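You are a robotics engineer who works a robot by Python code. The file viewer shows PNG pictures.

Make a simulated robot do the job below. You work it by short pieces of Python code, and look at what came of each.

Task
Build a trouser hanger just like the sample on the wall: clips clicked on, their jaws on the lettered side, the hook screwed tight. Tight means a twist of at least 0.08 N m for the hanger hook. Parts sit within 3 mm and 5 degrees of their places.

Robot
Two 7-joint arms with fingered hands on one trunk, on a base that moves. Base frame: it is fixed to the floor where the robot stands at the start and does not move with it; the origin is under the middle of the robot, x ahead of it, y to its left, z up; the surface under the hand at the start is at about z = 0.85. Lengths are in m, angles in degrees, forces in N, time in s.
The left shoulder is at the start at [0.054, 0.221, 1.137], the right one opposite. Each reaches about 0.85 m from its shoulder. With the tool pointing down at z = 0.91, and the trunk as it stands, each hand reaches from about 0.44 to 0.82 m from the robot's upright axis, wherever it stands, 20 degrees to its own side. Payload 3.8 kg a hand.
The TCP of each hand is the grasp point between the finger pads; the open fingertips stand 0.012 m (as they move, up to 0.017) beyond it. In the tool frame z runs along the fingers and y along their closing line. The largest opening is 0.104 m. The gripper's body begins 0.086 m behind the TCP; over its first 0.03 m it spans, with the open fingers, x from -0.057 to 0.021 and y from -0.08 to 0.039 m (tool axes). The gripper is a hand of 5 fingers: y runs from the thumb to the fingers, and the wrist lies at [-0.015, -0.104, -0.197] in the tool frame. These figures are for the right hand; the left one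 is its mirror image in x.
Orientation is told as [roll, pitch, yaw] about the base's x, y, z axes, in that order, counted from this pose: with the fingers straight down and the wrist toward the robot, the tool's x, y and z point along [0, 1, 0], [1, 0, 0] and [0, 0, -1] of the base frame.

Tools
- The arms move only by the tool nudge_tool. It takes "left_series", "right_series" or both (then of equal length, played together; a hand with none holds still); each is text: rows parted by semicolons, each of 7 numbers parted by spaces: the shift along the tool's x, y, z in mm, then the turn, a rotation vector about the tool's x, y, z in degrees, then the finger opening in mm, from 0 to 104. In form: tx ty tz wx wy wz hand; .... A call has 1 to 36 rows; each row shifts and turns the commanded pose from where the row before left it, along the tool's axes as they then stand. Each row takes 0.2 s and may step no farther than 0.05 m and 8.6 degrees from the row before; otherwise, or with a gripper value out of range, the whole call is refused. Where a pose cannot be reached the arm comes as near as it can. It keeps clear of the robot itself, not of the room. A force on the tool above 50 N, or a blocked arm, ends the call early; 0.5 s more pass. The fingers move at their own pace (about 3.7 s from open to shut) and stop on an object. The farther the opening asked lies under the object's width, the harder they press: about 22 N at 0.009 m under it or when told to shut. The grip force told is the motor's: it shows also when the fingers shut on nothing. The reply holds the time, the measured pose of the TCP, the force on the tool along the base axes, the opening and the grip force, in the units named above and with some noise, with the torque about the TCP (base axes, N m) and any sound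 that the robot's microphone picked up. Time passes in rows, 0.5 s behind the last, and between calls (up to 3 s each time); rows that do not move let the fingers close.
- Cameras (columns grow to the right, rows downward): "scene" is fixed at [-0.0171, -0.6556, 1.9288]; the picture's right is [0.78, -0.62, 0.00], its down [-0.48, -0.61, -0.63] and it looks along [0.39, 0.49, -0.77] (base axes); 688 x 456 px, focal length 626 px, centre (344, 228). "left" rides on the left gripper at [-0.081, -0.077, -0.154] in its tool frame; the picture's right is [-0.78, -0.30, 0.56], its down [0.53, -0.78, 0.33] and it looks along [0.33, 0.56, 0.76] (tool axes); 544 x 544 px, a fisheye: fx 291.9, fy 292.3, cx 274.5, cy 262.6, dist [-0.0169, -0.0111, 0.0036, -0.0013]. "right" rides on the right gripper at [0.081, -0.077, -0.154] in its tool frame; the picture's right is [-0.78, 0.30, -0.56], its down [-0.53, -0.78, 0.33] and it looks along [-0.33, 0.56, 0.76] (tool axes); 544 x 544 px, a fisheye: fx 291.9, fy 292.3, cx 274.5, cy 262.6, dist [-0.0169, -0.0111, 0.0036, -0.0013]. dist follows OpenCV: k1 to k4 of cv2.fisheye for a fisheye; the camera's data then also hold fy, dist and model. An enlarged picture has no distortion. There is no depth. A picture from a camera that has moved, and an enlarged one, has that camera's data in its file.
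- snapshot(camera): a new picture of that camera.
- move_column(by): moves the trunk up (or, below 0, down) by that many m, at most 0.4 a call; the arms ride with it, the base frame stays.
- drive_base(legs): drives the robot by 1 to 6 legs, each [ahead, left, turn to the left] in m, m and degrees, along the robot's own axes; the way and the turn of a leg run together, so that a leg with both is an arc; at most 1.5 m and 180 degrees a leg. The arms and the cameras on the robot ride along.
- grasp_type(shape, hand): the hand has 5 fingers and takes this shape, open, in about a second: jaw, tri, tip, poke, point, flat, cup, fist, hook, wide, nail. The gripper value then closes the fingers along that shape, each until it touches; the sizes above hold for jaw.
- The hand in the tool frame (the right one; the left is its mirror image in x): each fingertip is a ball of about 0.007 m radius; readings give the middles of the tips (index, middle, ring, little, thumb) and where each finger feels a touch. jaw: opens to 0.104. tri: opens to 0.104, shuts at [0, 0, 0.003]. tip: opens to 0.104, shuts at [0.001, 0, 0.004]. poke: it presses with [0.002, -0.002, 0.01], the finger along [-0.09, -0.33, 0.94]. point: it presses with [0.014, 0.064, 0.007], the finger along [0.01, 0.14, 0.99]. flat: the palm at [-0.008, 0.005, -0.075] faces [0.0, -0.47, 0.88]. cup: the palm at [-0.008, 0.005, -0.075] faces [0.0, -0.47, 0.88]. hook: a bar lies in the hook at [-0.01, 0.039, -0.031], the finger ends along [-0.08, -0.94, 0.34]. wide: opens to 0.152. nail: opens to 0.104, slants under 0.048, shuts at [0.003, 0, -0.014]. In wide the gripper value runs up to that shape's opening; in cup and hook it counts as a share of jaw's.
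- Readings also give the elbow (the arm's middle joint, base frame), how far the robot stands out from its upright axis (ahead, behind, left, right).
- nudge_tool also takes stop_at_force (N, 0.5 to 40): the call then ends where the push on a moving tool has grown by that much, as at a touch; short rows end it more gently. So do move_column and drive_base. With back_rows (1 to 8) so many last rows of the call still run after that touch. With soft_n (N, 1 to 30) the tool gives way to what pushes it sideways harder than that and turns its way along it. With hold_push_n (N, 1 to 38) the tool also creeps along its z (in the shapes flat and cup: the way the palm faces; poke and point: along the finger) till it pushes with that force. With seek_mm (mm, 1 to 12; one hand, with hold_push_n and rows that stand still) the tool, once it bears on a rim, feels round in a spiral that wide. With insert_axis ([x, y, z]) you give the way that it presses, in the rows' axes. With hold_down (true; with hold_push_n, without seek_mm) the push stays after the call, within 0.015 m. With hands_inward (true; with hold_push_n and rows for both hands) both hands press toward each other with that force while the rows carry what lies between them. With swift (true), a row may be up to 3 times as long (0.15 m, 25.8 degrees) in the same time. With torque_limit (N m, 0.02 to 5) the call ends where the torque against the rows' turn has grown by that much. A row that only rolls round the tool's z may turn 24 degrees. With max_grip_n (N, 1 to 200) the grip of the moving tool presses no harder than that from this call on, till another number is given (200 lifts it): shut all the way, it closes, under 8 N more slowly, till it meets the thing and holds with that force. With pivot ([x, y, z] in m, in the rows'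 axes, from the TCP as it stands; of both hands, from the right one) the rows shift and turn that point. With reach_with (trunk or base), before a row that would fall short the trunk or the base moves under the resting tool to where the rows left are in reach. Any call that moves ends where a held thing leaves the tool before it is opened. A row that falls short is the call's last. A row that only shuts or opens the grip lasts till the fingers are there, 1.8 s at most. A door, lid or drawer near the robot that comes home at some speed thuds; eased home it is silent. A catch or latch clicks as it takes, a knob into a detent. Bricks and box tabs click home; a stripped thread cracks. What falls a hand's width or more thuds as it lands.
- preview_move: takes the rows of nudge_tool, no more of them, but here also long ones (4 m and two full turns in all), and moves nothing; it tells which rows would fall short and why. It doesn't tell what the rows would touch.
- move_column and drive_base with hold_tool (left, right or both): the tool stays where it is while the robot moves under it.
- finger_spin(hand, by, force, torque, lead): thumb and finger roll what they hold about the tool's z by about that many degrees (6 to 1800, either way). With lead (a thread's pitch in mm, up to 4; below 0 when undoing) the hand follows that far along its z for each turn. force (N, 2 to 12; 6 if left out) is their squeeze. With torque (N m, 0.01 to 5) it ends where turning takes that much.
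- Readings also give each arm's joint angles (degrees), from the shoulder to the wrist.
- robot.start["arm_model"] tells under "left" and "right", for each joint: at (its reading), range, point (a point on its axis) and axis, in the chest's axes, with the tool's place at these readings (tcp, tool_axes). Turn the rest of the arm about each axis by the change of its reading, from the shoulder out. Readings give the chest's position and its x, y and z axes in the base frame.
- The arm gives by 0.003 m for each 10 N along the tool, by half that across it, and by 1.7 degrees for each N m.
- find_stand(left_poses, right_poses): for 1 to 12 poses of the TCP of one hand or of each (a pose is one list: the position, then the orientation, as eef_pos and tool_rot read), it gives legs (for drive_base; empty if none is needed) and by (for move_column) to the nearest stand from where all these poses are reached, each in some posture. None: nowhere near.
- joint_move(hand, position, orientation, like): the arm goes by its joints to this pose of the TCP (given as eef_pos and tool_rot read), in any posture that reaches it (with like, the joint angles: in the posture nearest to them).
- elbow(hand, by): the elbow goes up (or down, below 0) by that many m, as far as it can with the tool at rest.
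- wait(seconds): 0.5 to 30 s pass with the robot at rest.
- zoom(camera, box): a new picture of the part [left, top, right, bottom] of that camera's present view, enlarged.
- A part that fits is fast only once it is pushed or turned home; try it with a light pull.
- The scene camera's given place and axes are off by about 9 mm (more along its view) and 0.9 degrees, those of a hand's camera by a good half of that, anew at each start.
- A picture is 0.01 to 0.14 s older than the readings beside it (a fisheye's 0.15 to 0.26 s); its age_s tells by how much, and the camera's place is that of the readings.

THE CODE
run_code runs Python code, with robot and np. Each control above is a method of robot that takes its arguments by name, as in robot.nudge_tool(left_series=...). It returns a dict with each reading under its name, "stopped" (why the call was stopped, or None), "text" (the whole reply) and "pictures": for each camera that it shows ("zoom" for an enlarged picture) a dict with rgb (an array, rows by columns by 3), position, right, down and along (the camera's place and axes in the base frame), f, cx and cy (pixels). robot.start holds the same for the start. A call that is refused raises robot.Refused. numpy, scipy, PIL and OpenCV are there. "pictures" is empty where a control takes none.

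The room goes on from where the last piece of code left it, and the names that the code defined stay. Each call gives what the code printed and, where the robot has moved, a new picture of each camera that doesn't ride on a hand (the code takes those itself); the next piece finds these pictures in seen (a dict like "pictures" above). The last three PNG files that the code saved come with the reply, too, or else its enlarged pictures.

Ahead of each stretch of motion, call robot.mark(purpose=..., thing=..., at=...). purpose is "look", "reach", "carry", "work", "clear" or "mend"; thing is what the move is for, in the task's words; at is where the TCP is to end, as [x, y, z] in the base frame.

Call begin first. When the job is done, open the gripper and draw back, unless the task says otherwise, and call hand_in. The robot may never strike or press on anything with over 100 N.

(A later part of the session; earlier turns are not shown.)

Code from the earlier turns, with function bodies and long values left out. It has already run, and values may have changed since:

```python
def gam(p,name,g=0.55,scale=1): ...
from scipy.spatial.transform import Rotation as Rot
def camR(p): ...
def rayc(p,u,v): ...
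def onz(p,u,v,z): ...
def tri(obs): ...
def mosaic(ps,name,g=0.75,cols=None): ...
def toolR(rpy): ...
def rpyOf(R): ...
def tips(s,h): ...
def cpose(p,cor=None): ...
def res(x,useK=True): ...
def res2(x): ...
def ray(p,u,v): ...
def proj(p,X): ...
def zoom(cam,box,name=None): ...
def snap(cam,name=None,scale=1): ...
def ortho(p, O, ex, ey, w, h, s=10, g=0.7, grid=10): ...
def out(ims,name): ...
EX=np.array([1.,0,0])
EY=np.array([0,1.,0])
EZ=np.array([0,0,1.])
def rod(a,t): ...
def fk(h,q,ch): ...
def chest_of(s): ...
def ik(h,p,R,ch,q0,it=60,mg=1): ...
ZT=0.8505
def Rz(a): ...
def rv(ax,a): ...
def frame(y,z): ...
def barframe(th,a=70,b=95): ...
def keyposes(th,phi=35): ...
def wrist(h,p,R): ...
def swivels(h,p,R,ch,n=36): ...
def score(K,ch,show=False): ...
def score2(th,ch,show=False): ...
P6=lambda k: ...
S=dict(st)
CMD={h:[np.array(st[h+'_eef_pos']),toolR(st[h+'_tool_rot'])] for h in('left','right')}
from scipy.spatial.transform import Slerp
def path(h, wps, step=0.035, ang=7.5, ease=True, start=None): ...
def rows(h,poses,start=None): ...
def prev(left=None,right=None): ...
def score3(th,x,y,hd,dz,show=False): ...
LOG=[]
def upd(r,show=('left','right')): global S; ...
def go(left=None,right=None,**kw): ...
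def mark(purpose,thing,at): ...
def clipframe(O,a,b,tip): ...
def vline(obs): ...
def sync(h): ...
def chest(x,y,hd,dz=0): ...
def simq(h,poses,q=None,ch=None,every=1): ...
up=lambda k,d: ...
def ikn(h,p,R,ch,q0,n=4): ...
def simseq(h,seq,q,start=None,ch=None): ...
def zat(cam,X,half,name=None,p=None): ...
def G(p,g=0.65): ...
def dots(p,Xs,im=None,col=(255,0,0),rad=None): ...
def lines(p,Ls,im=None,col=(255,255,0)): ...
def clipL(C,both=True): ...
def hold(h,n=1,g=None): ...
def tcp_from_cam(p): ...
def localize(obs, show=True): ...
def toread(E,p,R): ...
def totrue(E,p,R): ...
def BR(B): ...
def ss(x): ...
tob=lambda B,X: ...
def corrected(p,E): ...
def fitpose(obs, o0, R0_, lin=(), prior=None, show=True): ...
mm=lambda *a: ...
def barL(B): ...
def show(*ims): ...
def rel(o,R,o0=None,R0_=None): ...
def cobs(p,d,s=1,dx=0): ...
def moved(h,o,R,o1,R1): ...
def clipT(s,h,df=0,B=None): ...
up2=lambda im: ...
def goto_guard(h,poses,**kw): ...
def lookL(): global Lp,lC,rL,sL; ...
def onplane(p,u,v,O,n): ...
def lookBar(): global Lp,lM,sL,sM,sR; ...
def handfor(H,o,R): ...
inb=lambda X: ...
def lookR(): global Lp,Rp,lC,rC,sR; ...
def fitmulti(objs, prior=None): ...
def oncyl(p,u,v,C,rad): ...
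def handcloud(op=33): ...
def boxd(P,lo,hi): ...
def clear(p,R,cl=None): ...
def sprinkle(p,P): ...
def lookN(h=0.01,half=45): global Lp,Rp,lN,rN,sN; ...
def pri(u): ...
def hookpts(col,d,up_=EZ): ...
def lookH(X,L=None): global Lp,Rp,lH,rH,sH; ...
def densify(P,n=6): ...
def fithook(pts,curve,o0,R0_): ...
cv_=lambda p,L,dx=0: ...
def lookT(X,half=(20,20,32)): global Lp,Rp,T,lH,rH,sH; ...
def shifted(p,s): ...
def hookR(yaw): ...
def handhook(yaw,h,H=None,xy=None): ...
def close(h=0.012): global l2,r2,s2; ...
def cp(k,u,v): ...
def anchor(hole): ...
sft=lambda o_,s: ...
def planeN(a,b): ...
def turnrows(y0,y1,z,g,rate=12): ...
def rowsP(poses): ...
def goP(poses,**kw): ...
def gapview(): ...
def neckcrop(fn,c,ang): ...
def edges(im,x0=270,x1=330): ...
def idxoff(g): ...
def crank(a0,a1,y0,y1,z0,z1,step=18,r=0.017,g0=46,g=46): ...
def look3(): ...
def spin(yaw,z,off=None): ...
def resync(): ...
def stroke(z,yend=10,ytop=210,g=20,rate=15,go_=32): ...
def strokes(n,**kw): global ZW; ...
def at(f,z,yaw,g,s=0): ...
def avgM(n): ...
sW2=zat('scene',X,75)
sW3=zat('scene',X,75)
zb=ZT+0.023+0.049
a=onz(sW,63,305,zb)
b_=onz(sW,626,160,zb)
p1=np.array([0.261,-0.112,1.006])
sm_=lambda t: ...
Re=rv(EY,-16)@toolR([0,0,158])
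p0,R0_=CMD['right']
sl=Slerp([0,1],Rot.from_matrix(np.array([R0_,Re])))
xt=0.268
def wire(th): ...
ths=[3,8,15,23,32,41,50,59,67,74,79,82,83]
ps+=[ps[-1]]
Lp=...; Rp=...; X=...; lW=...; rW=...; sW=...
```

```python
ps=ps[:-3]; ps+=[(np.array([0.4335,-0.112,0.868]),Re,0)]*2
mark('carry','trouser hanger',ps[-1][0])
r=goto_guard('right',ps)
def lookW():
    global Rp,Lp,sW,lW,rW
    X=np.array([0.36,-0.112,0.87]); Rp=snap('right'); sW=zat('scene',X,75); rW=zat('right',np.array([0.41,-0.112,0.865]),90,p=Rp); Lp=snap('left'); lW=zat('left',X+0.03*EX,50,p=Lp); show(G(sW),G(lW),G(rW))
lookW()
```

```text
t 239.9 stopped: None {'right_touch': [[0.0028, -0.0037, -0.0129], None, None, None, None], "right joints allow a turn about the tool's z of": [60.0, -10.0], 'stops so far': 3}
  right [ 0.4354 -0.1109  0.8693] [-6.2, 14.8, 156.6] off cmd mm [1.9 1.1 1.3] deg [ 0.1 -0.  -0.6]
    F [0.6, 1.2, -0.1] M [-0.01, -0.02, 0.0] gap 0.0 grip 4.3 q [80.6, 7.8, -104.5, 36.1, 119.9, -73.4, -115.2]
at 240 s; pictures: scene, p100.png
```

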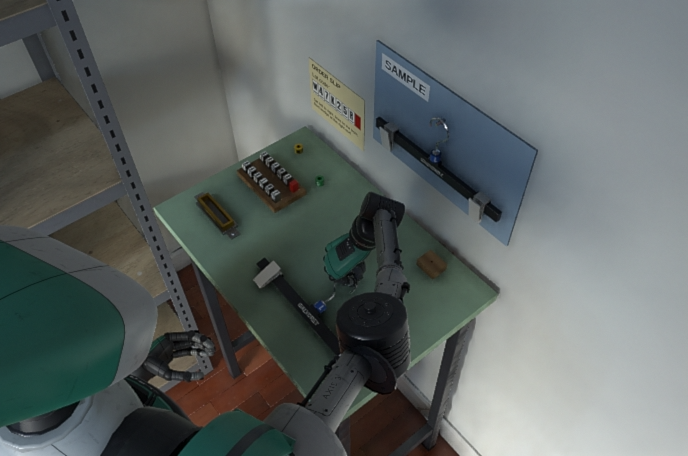

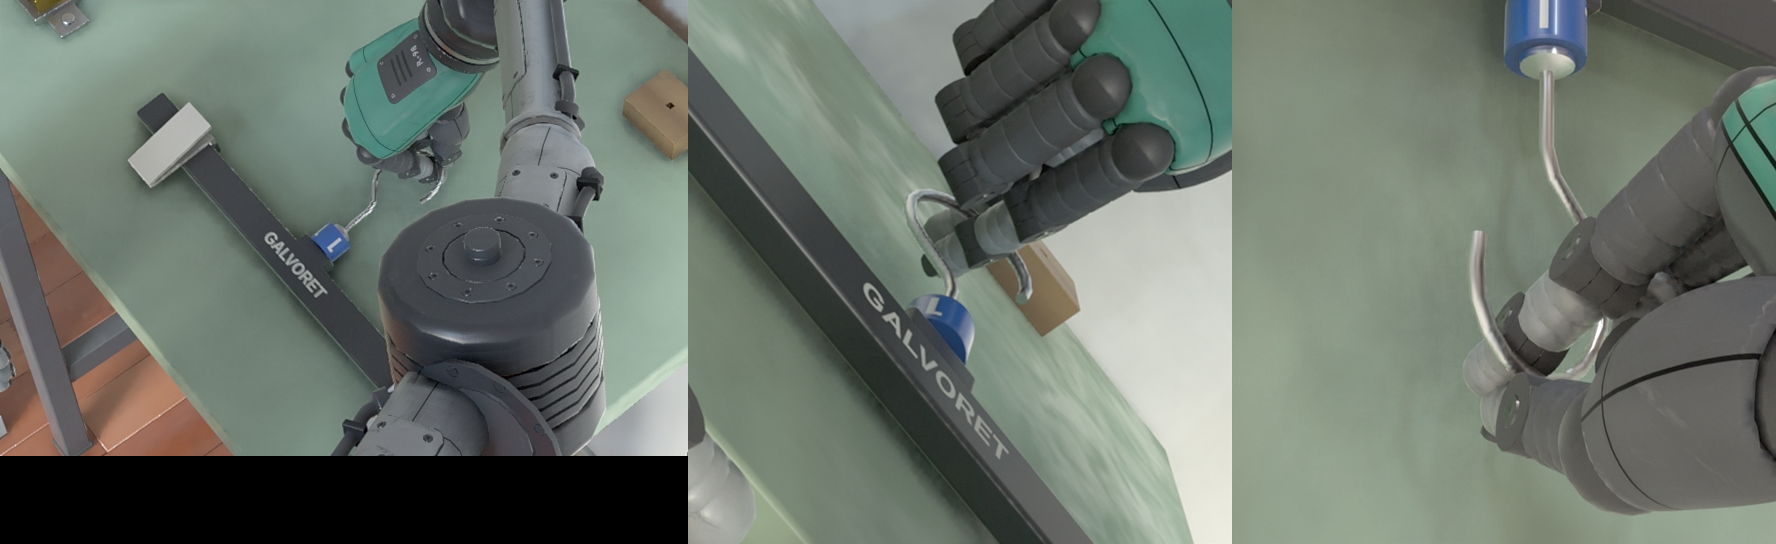

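```python
p0,R0_=CMD['right']; p1=p0+np.array([0,0,-0.001])
mark('clear','trouser hanger',[0.30,-0.36,1.02])
r=go(right=[(p0+(p1-p0)*t,R0_,24) for t in (0.25,0.5,0.75,1)])
lookW(); print(S['right_fingertips'])
```

```text
t 242.3 stopped: None {"right joints allow a turn about the tool's z of": [60.0, -10.0], 'stops so far': 3}
  right [ 0.4349 -0.1114  0.8689] [-6.2, 14.9, 156.6] off cmd mm [1.4 0.6 1.9] deg [ 0.  -0.1 -0.6]
    F [0.0, 0.4, -0.6] M [0.03, -0.02, -0.03] gap 0.0268 grip 0.0 q [80.6, 8.1, -104.4, 36.6, 119.7, -73.2, -115.0]
[[0.0, 0.0194, 0.0043], [-0.009, -0.0038, -0.0474], [-0.0252, -0.007, -0.0555], [-0.036, -0.0085, -0.0628], [-0.0002, -0.0205, 0.0016]]
at 242 s; pictures: scene, p101.png
```

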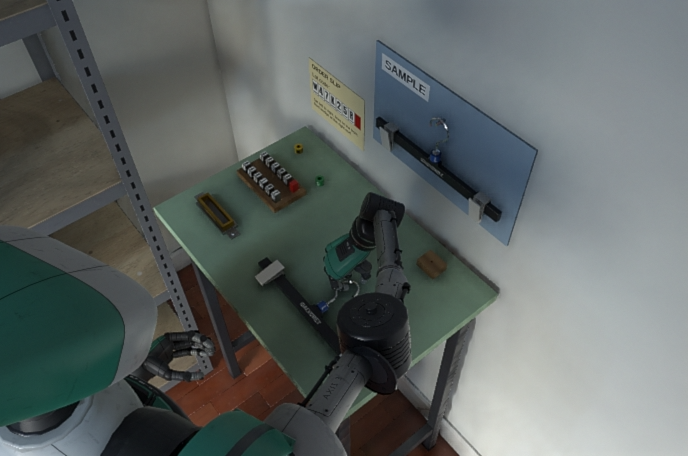

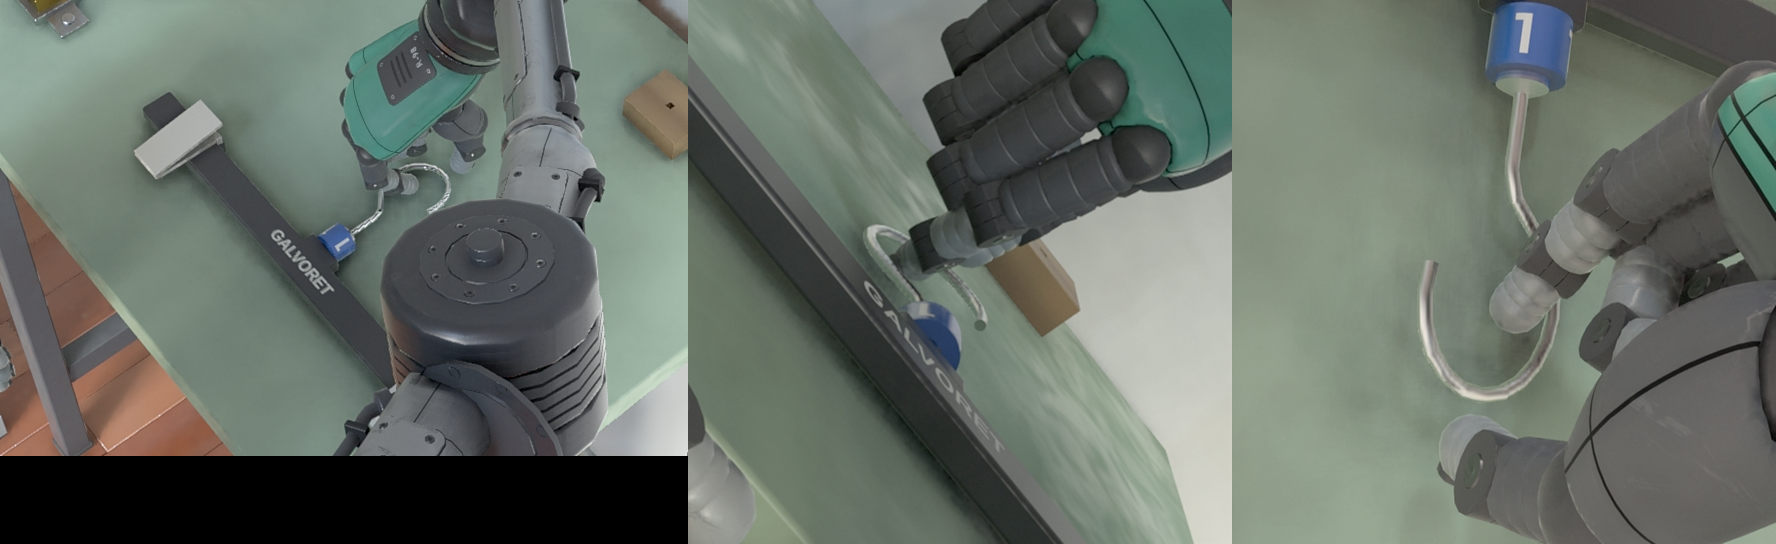

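```python
p0,R0_=CMD['right']; pe=np.array([0.36,-0.33,1.02]); Rf=rv(EY,-10)@toolR([0,0,145])
seq=[(p0+np.array([-0.003,0,0.04]),R0_,24),(p0+np.array([-0.015,-0.03,0.09]),R0_,80),(pe,Rf,80)]
simseq('right',seq,np.array(S['right_joint angles'])); ps=path('right',seq,step=0.028); prev(right=ps)
mark('clear','trouser hanger',pe)
r=goto_guard('right',ps)
X=np.array([0.35,-0.112,0.86]); sW=zat('scene',X,80); sS=zoom('scene',[355,105,525,230]); show(G(sW),G(sS))
Rp=snap('right')
show(G(zat('scene',np.array([0.315,0.013,0.865]),19)),G(zat('scene',np.array([0.37,-0.112,0.86]),22)),G(zat('scene',np.array([0.315,-0.237,0.865]),22)))
```

```text
0 [  81.   13.  -93.   45.  109.  -78. -109.] maxerr 0.1 elbow [ 0.272 -0.387  1.197] wrist [ 0.475 -0.137  1.125]
1 [  80.   24.  -84.   63.  102.  -84. -100.] maxerr 0.1 elbow [ 0.283 -0.442  1.203] wrist [ 0.463 -0.167  1.175]
2 [ 74.  66. -73. 103. 111. -85. -88.] maxerr 0.0 elbow [ 0.225 -0.644  1.222] wrist [ 0.419 -0.378  1.231]
every row is in reach
right fingertips at the last pose, as now bent (base frame): [[0.345, -0.319, 1.014], [0.359, -0.325, 1.069], [0.369, -0.314, 1.079], [0.375, -0.306, 1.087], [0.375, -0.342, 1.022]]
t 245.2 stopped: None {"right joints allow a turn about the tool's z of": [220.0, -110.0], 'stops so far': 3}
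  right [ 0.3597 -0.328   1.0226] [-6.1, 8.1, 144.2] off cmd mm [-0.3  2.   2.6] deg [ 0.3 -0.1 -0.3]
    F [0.1, 0.7, -0.1] M [0.01, 0.0, 0.03] gap 0.078 grip 0.1 q [101.7, 65.7, -105.4, 102.9, 121.5, -76.1, -92.9]
at 245 s; pictures: scene, p102.png
```

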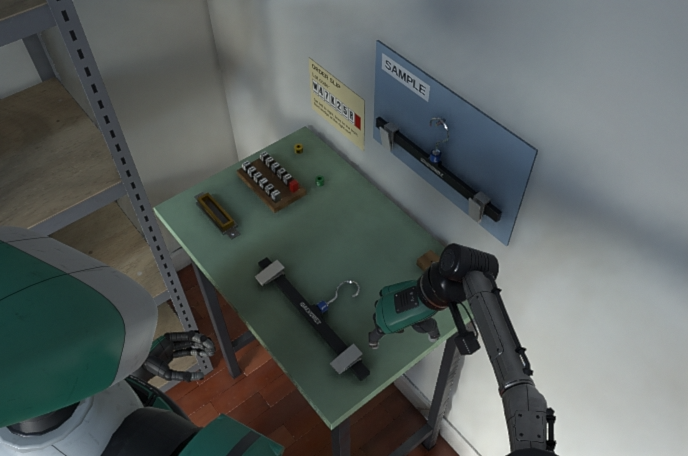

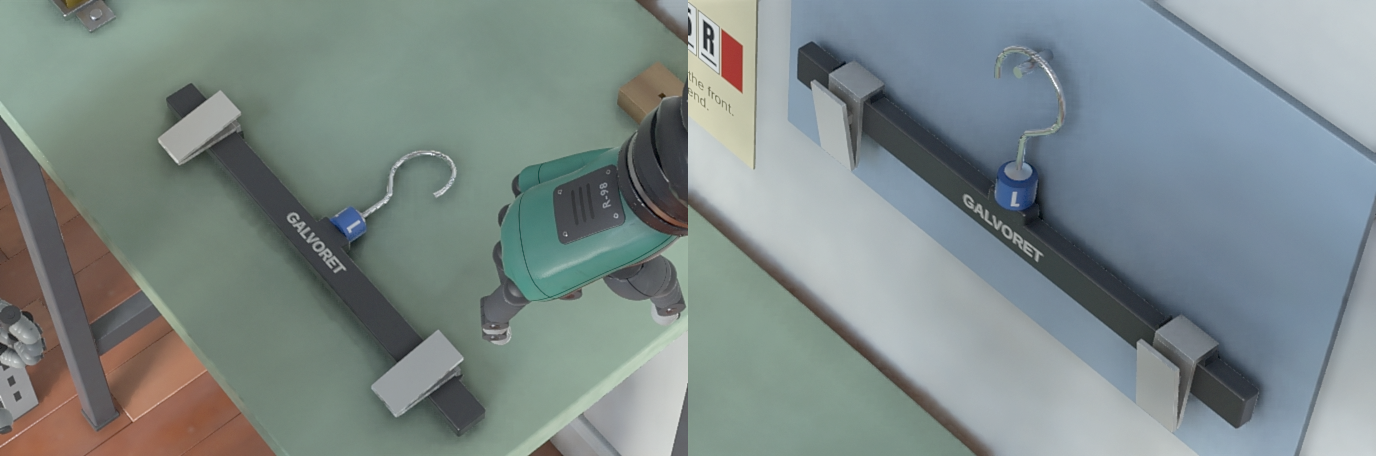

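```python
A=zat('scene',np.array([0.315,0.013,0.865]),20); B=zat('scene',np.array([0.37,-0.112,0.86]),22); C=zat('scene',np.array([0.315,-0.237,0.865]),20)
cr=lambda p:up2(G(p,.6)[78:378,194:494])
show(cr(A),cr(B),cr(C))
Rp=snap('right'); Lp=snap('left')
D=zat('right',np.array([0.315,-0.237,0.865]),40,p=Rp); E_=zat('right',np.array([0.37,-0.112,0.86]),55,p=Rp); F_=zat('left',np.array([0.39,-0.112,0.86]),30,p=Lp)
show(G(D),G(E_),G(F_))
```

```text
at 245 s; pictures: p104.png, p105.png
```

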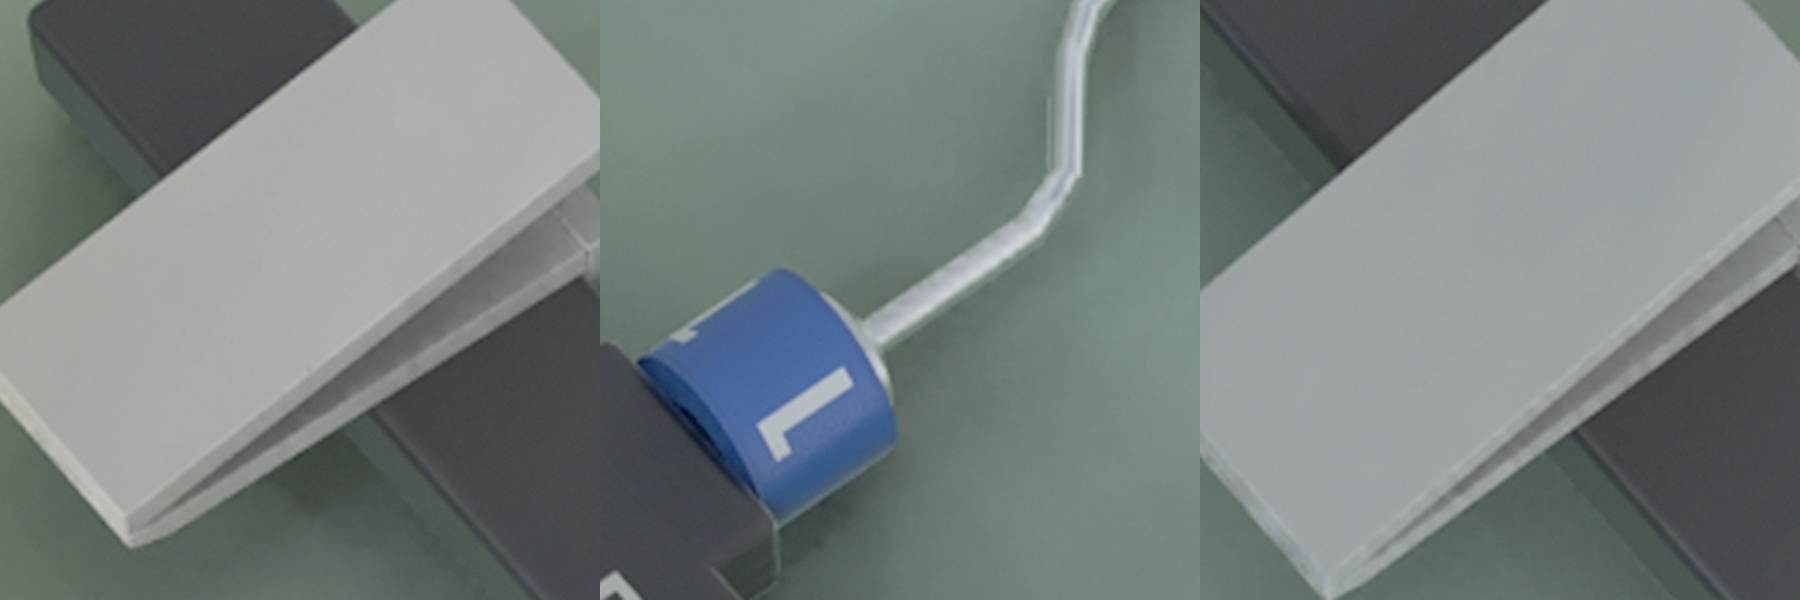

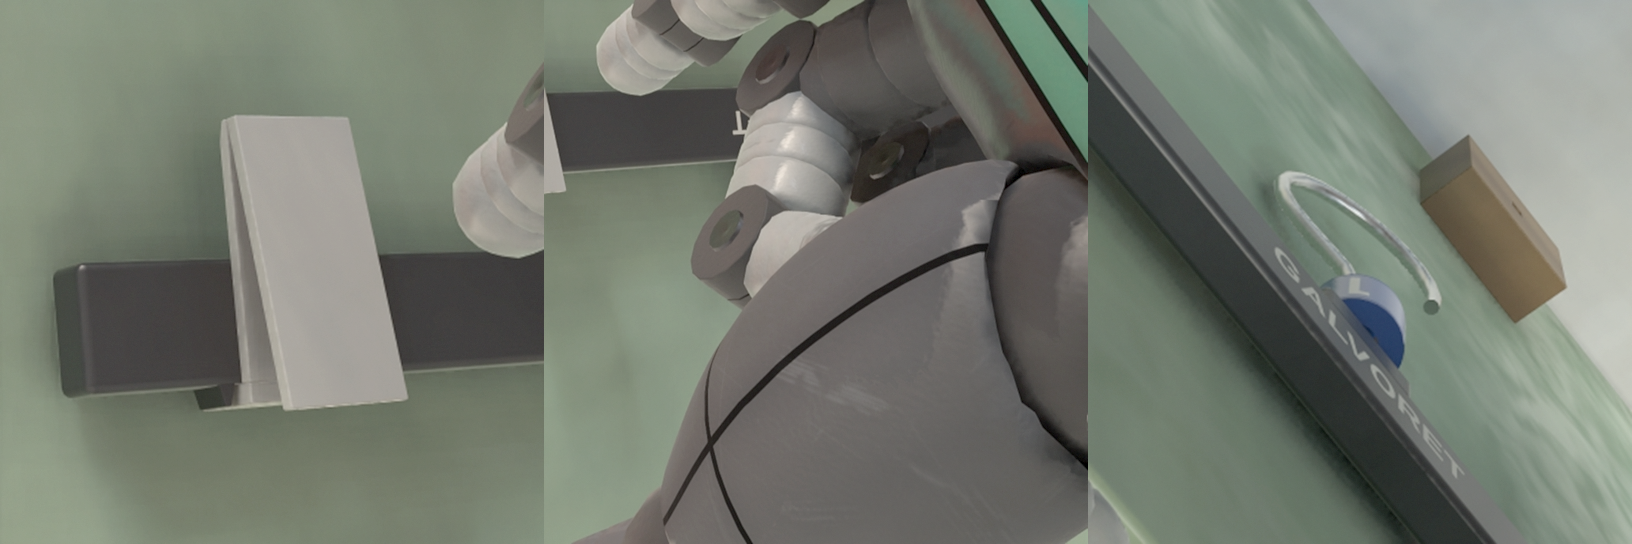

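```python
e0=onz(sW,166,99,ZT+0.015); e1=onz(sW,459,431,ZT+0.015); d=(e1-e0)/np.linalg.norm(e1-e0); n=np.cross(EZ,d); m=(e0+e1)/2; print('bar',np.linalg.norm(e1-e0),m)
for nm,cs in(('left',((158,137),(177,161))),('right',((372,384),(395,414)))):
    P=np.mean([onz(sW,u,v,ZT+0.021) for u,v in cs],0); print(nm,'s %.1f'%((P-m)@d*1000),'tip below bar %.1f'%((P-m)@n*1000))
print([ (l.get('clock'),{k:v for k,v in l.items() if 'sound' in k or 'heard' in k}) for l in LOG if any('sound' in k or 'heard' in k for k in l)])
```

```text
bar 0.33828551872028073 [ 0.3128 -0.1118  0.8655]
left s -127.6 tip below bar -25.6
right s 123.4 tip below bar -25.6
[(43.6, {'heard': 'snap'}), (68.7, {'heard': 'snap'})]
at 245 s; pictures: none, as the robot has not moved
```

Request:
hand_in()

```text
Handed in.
```

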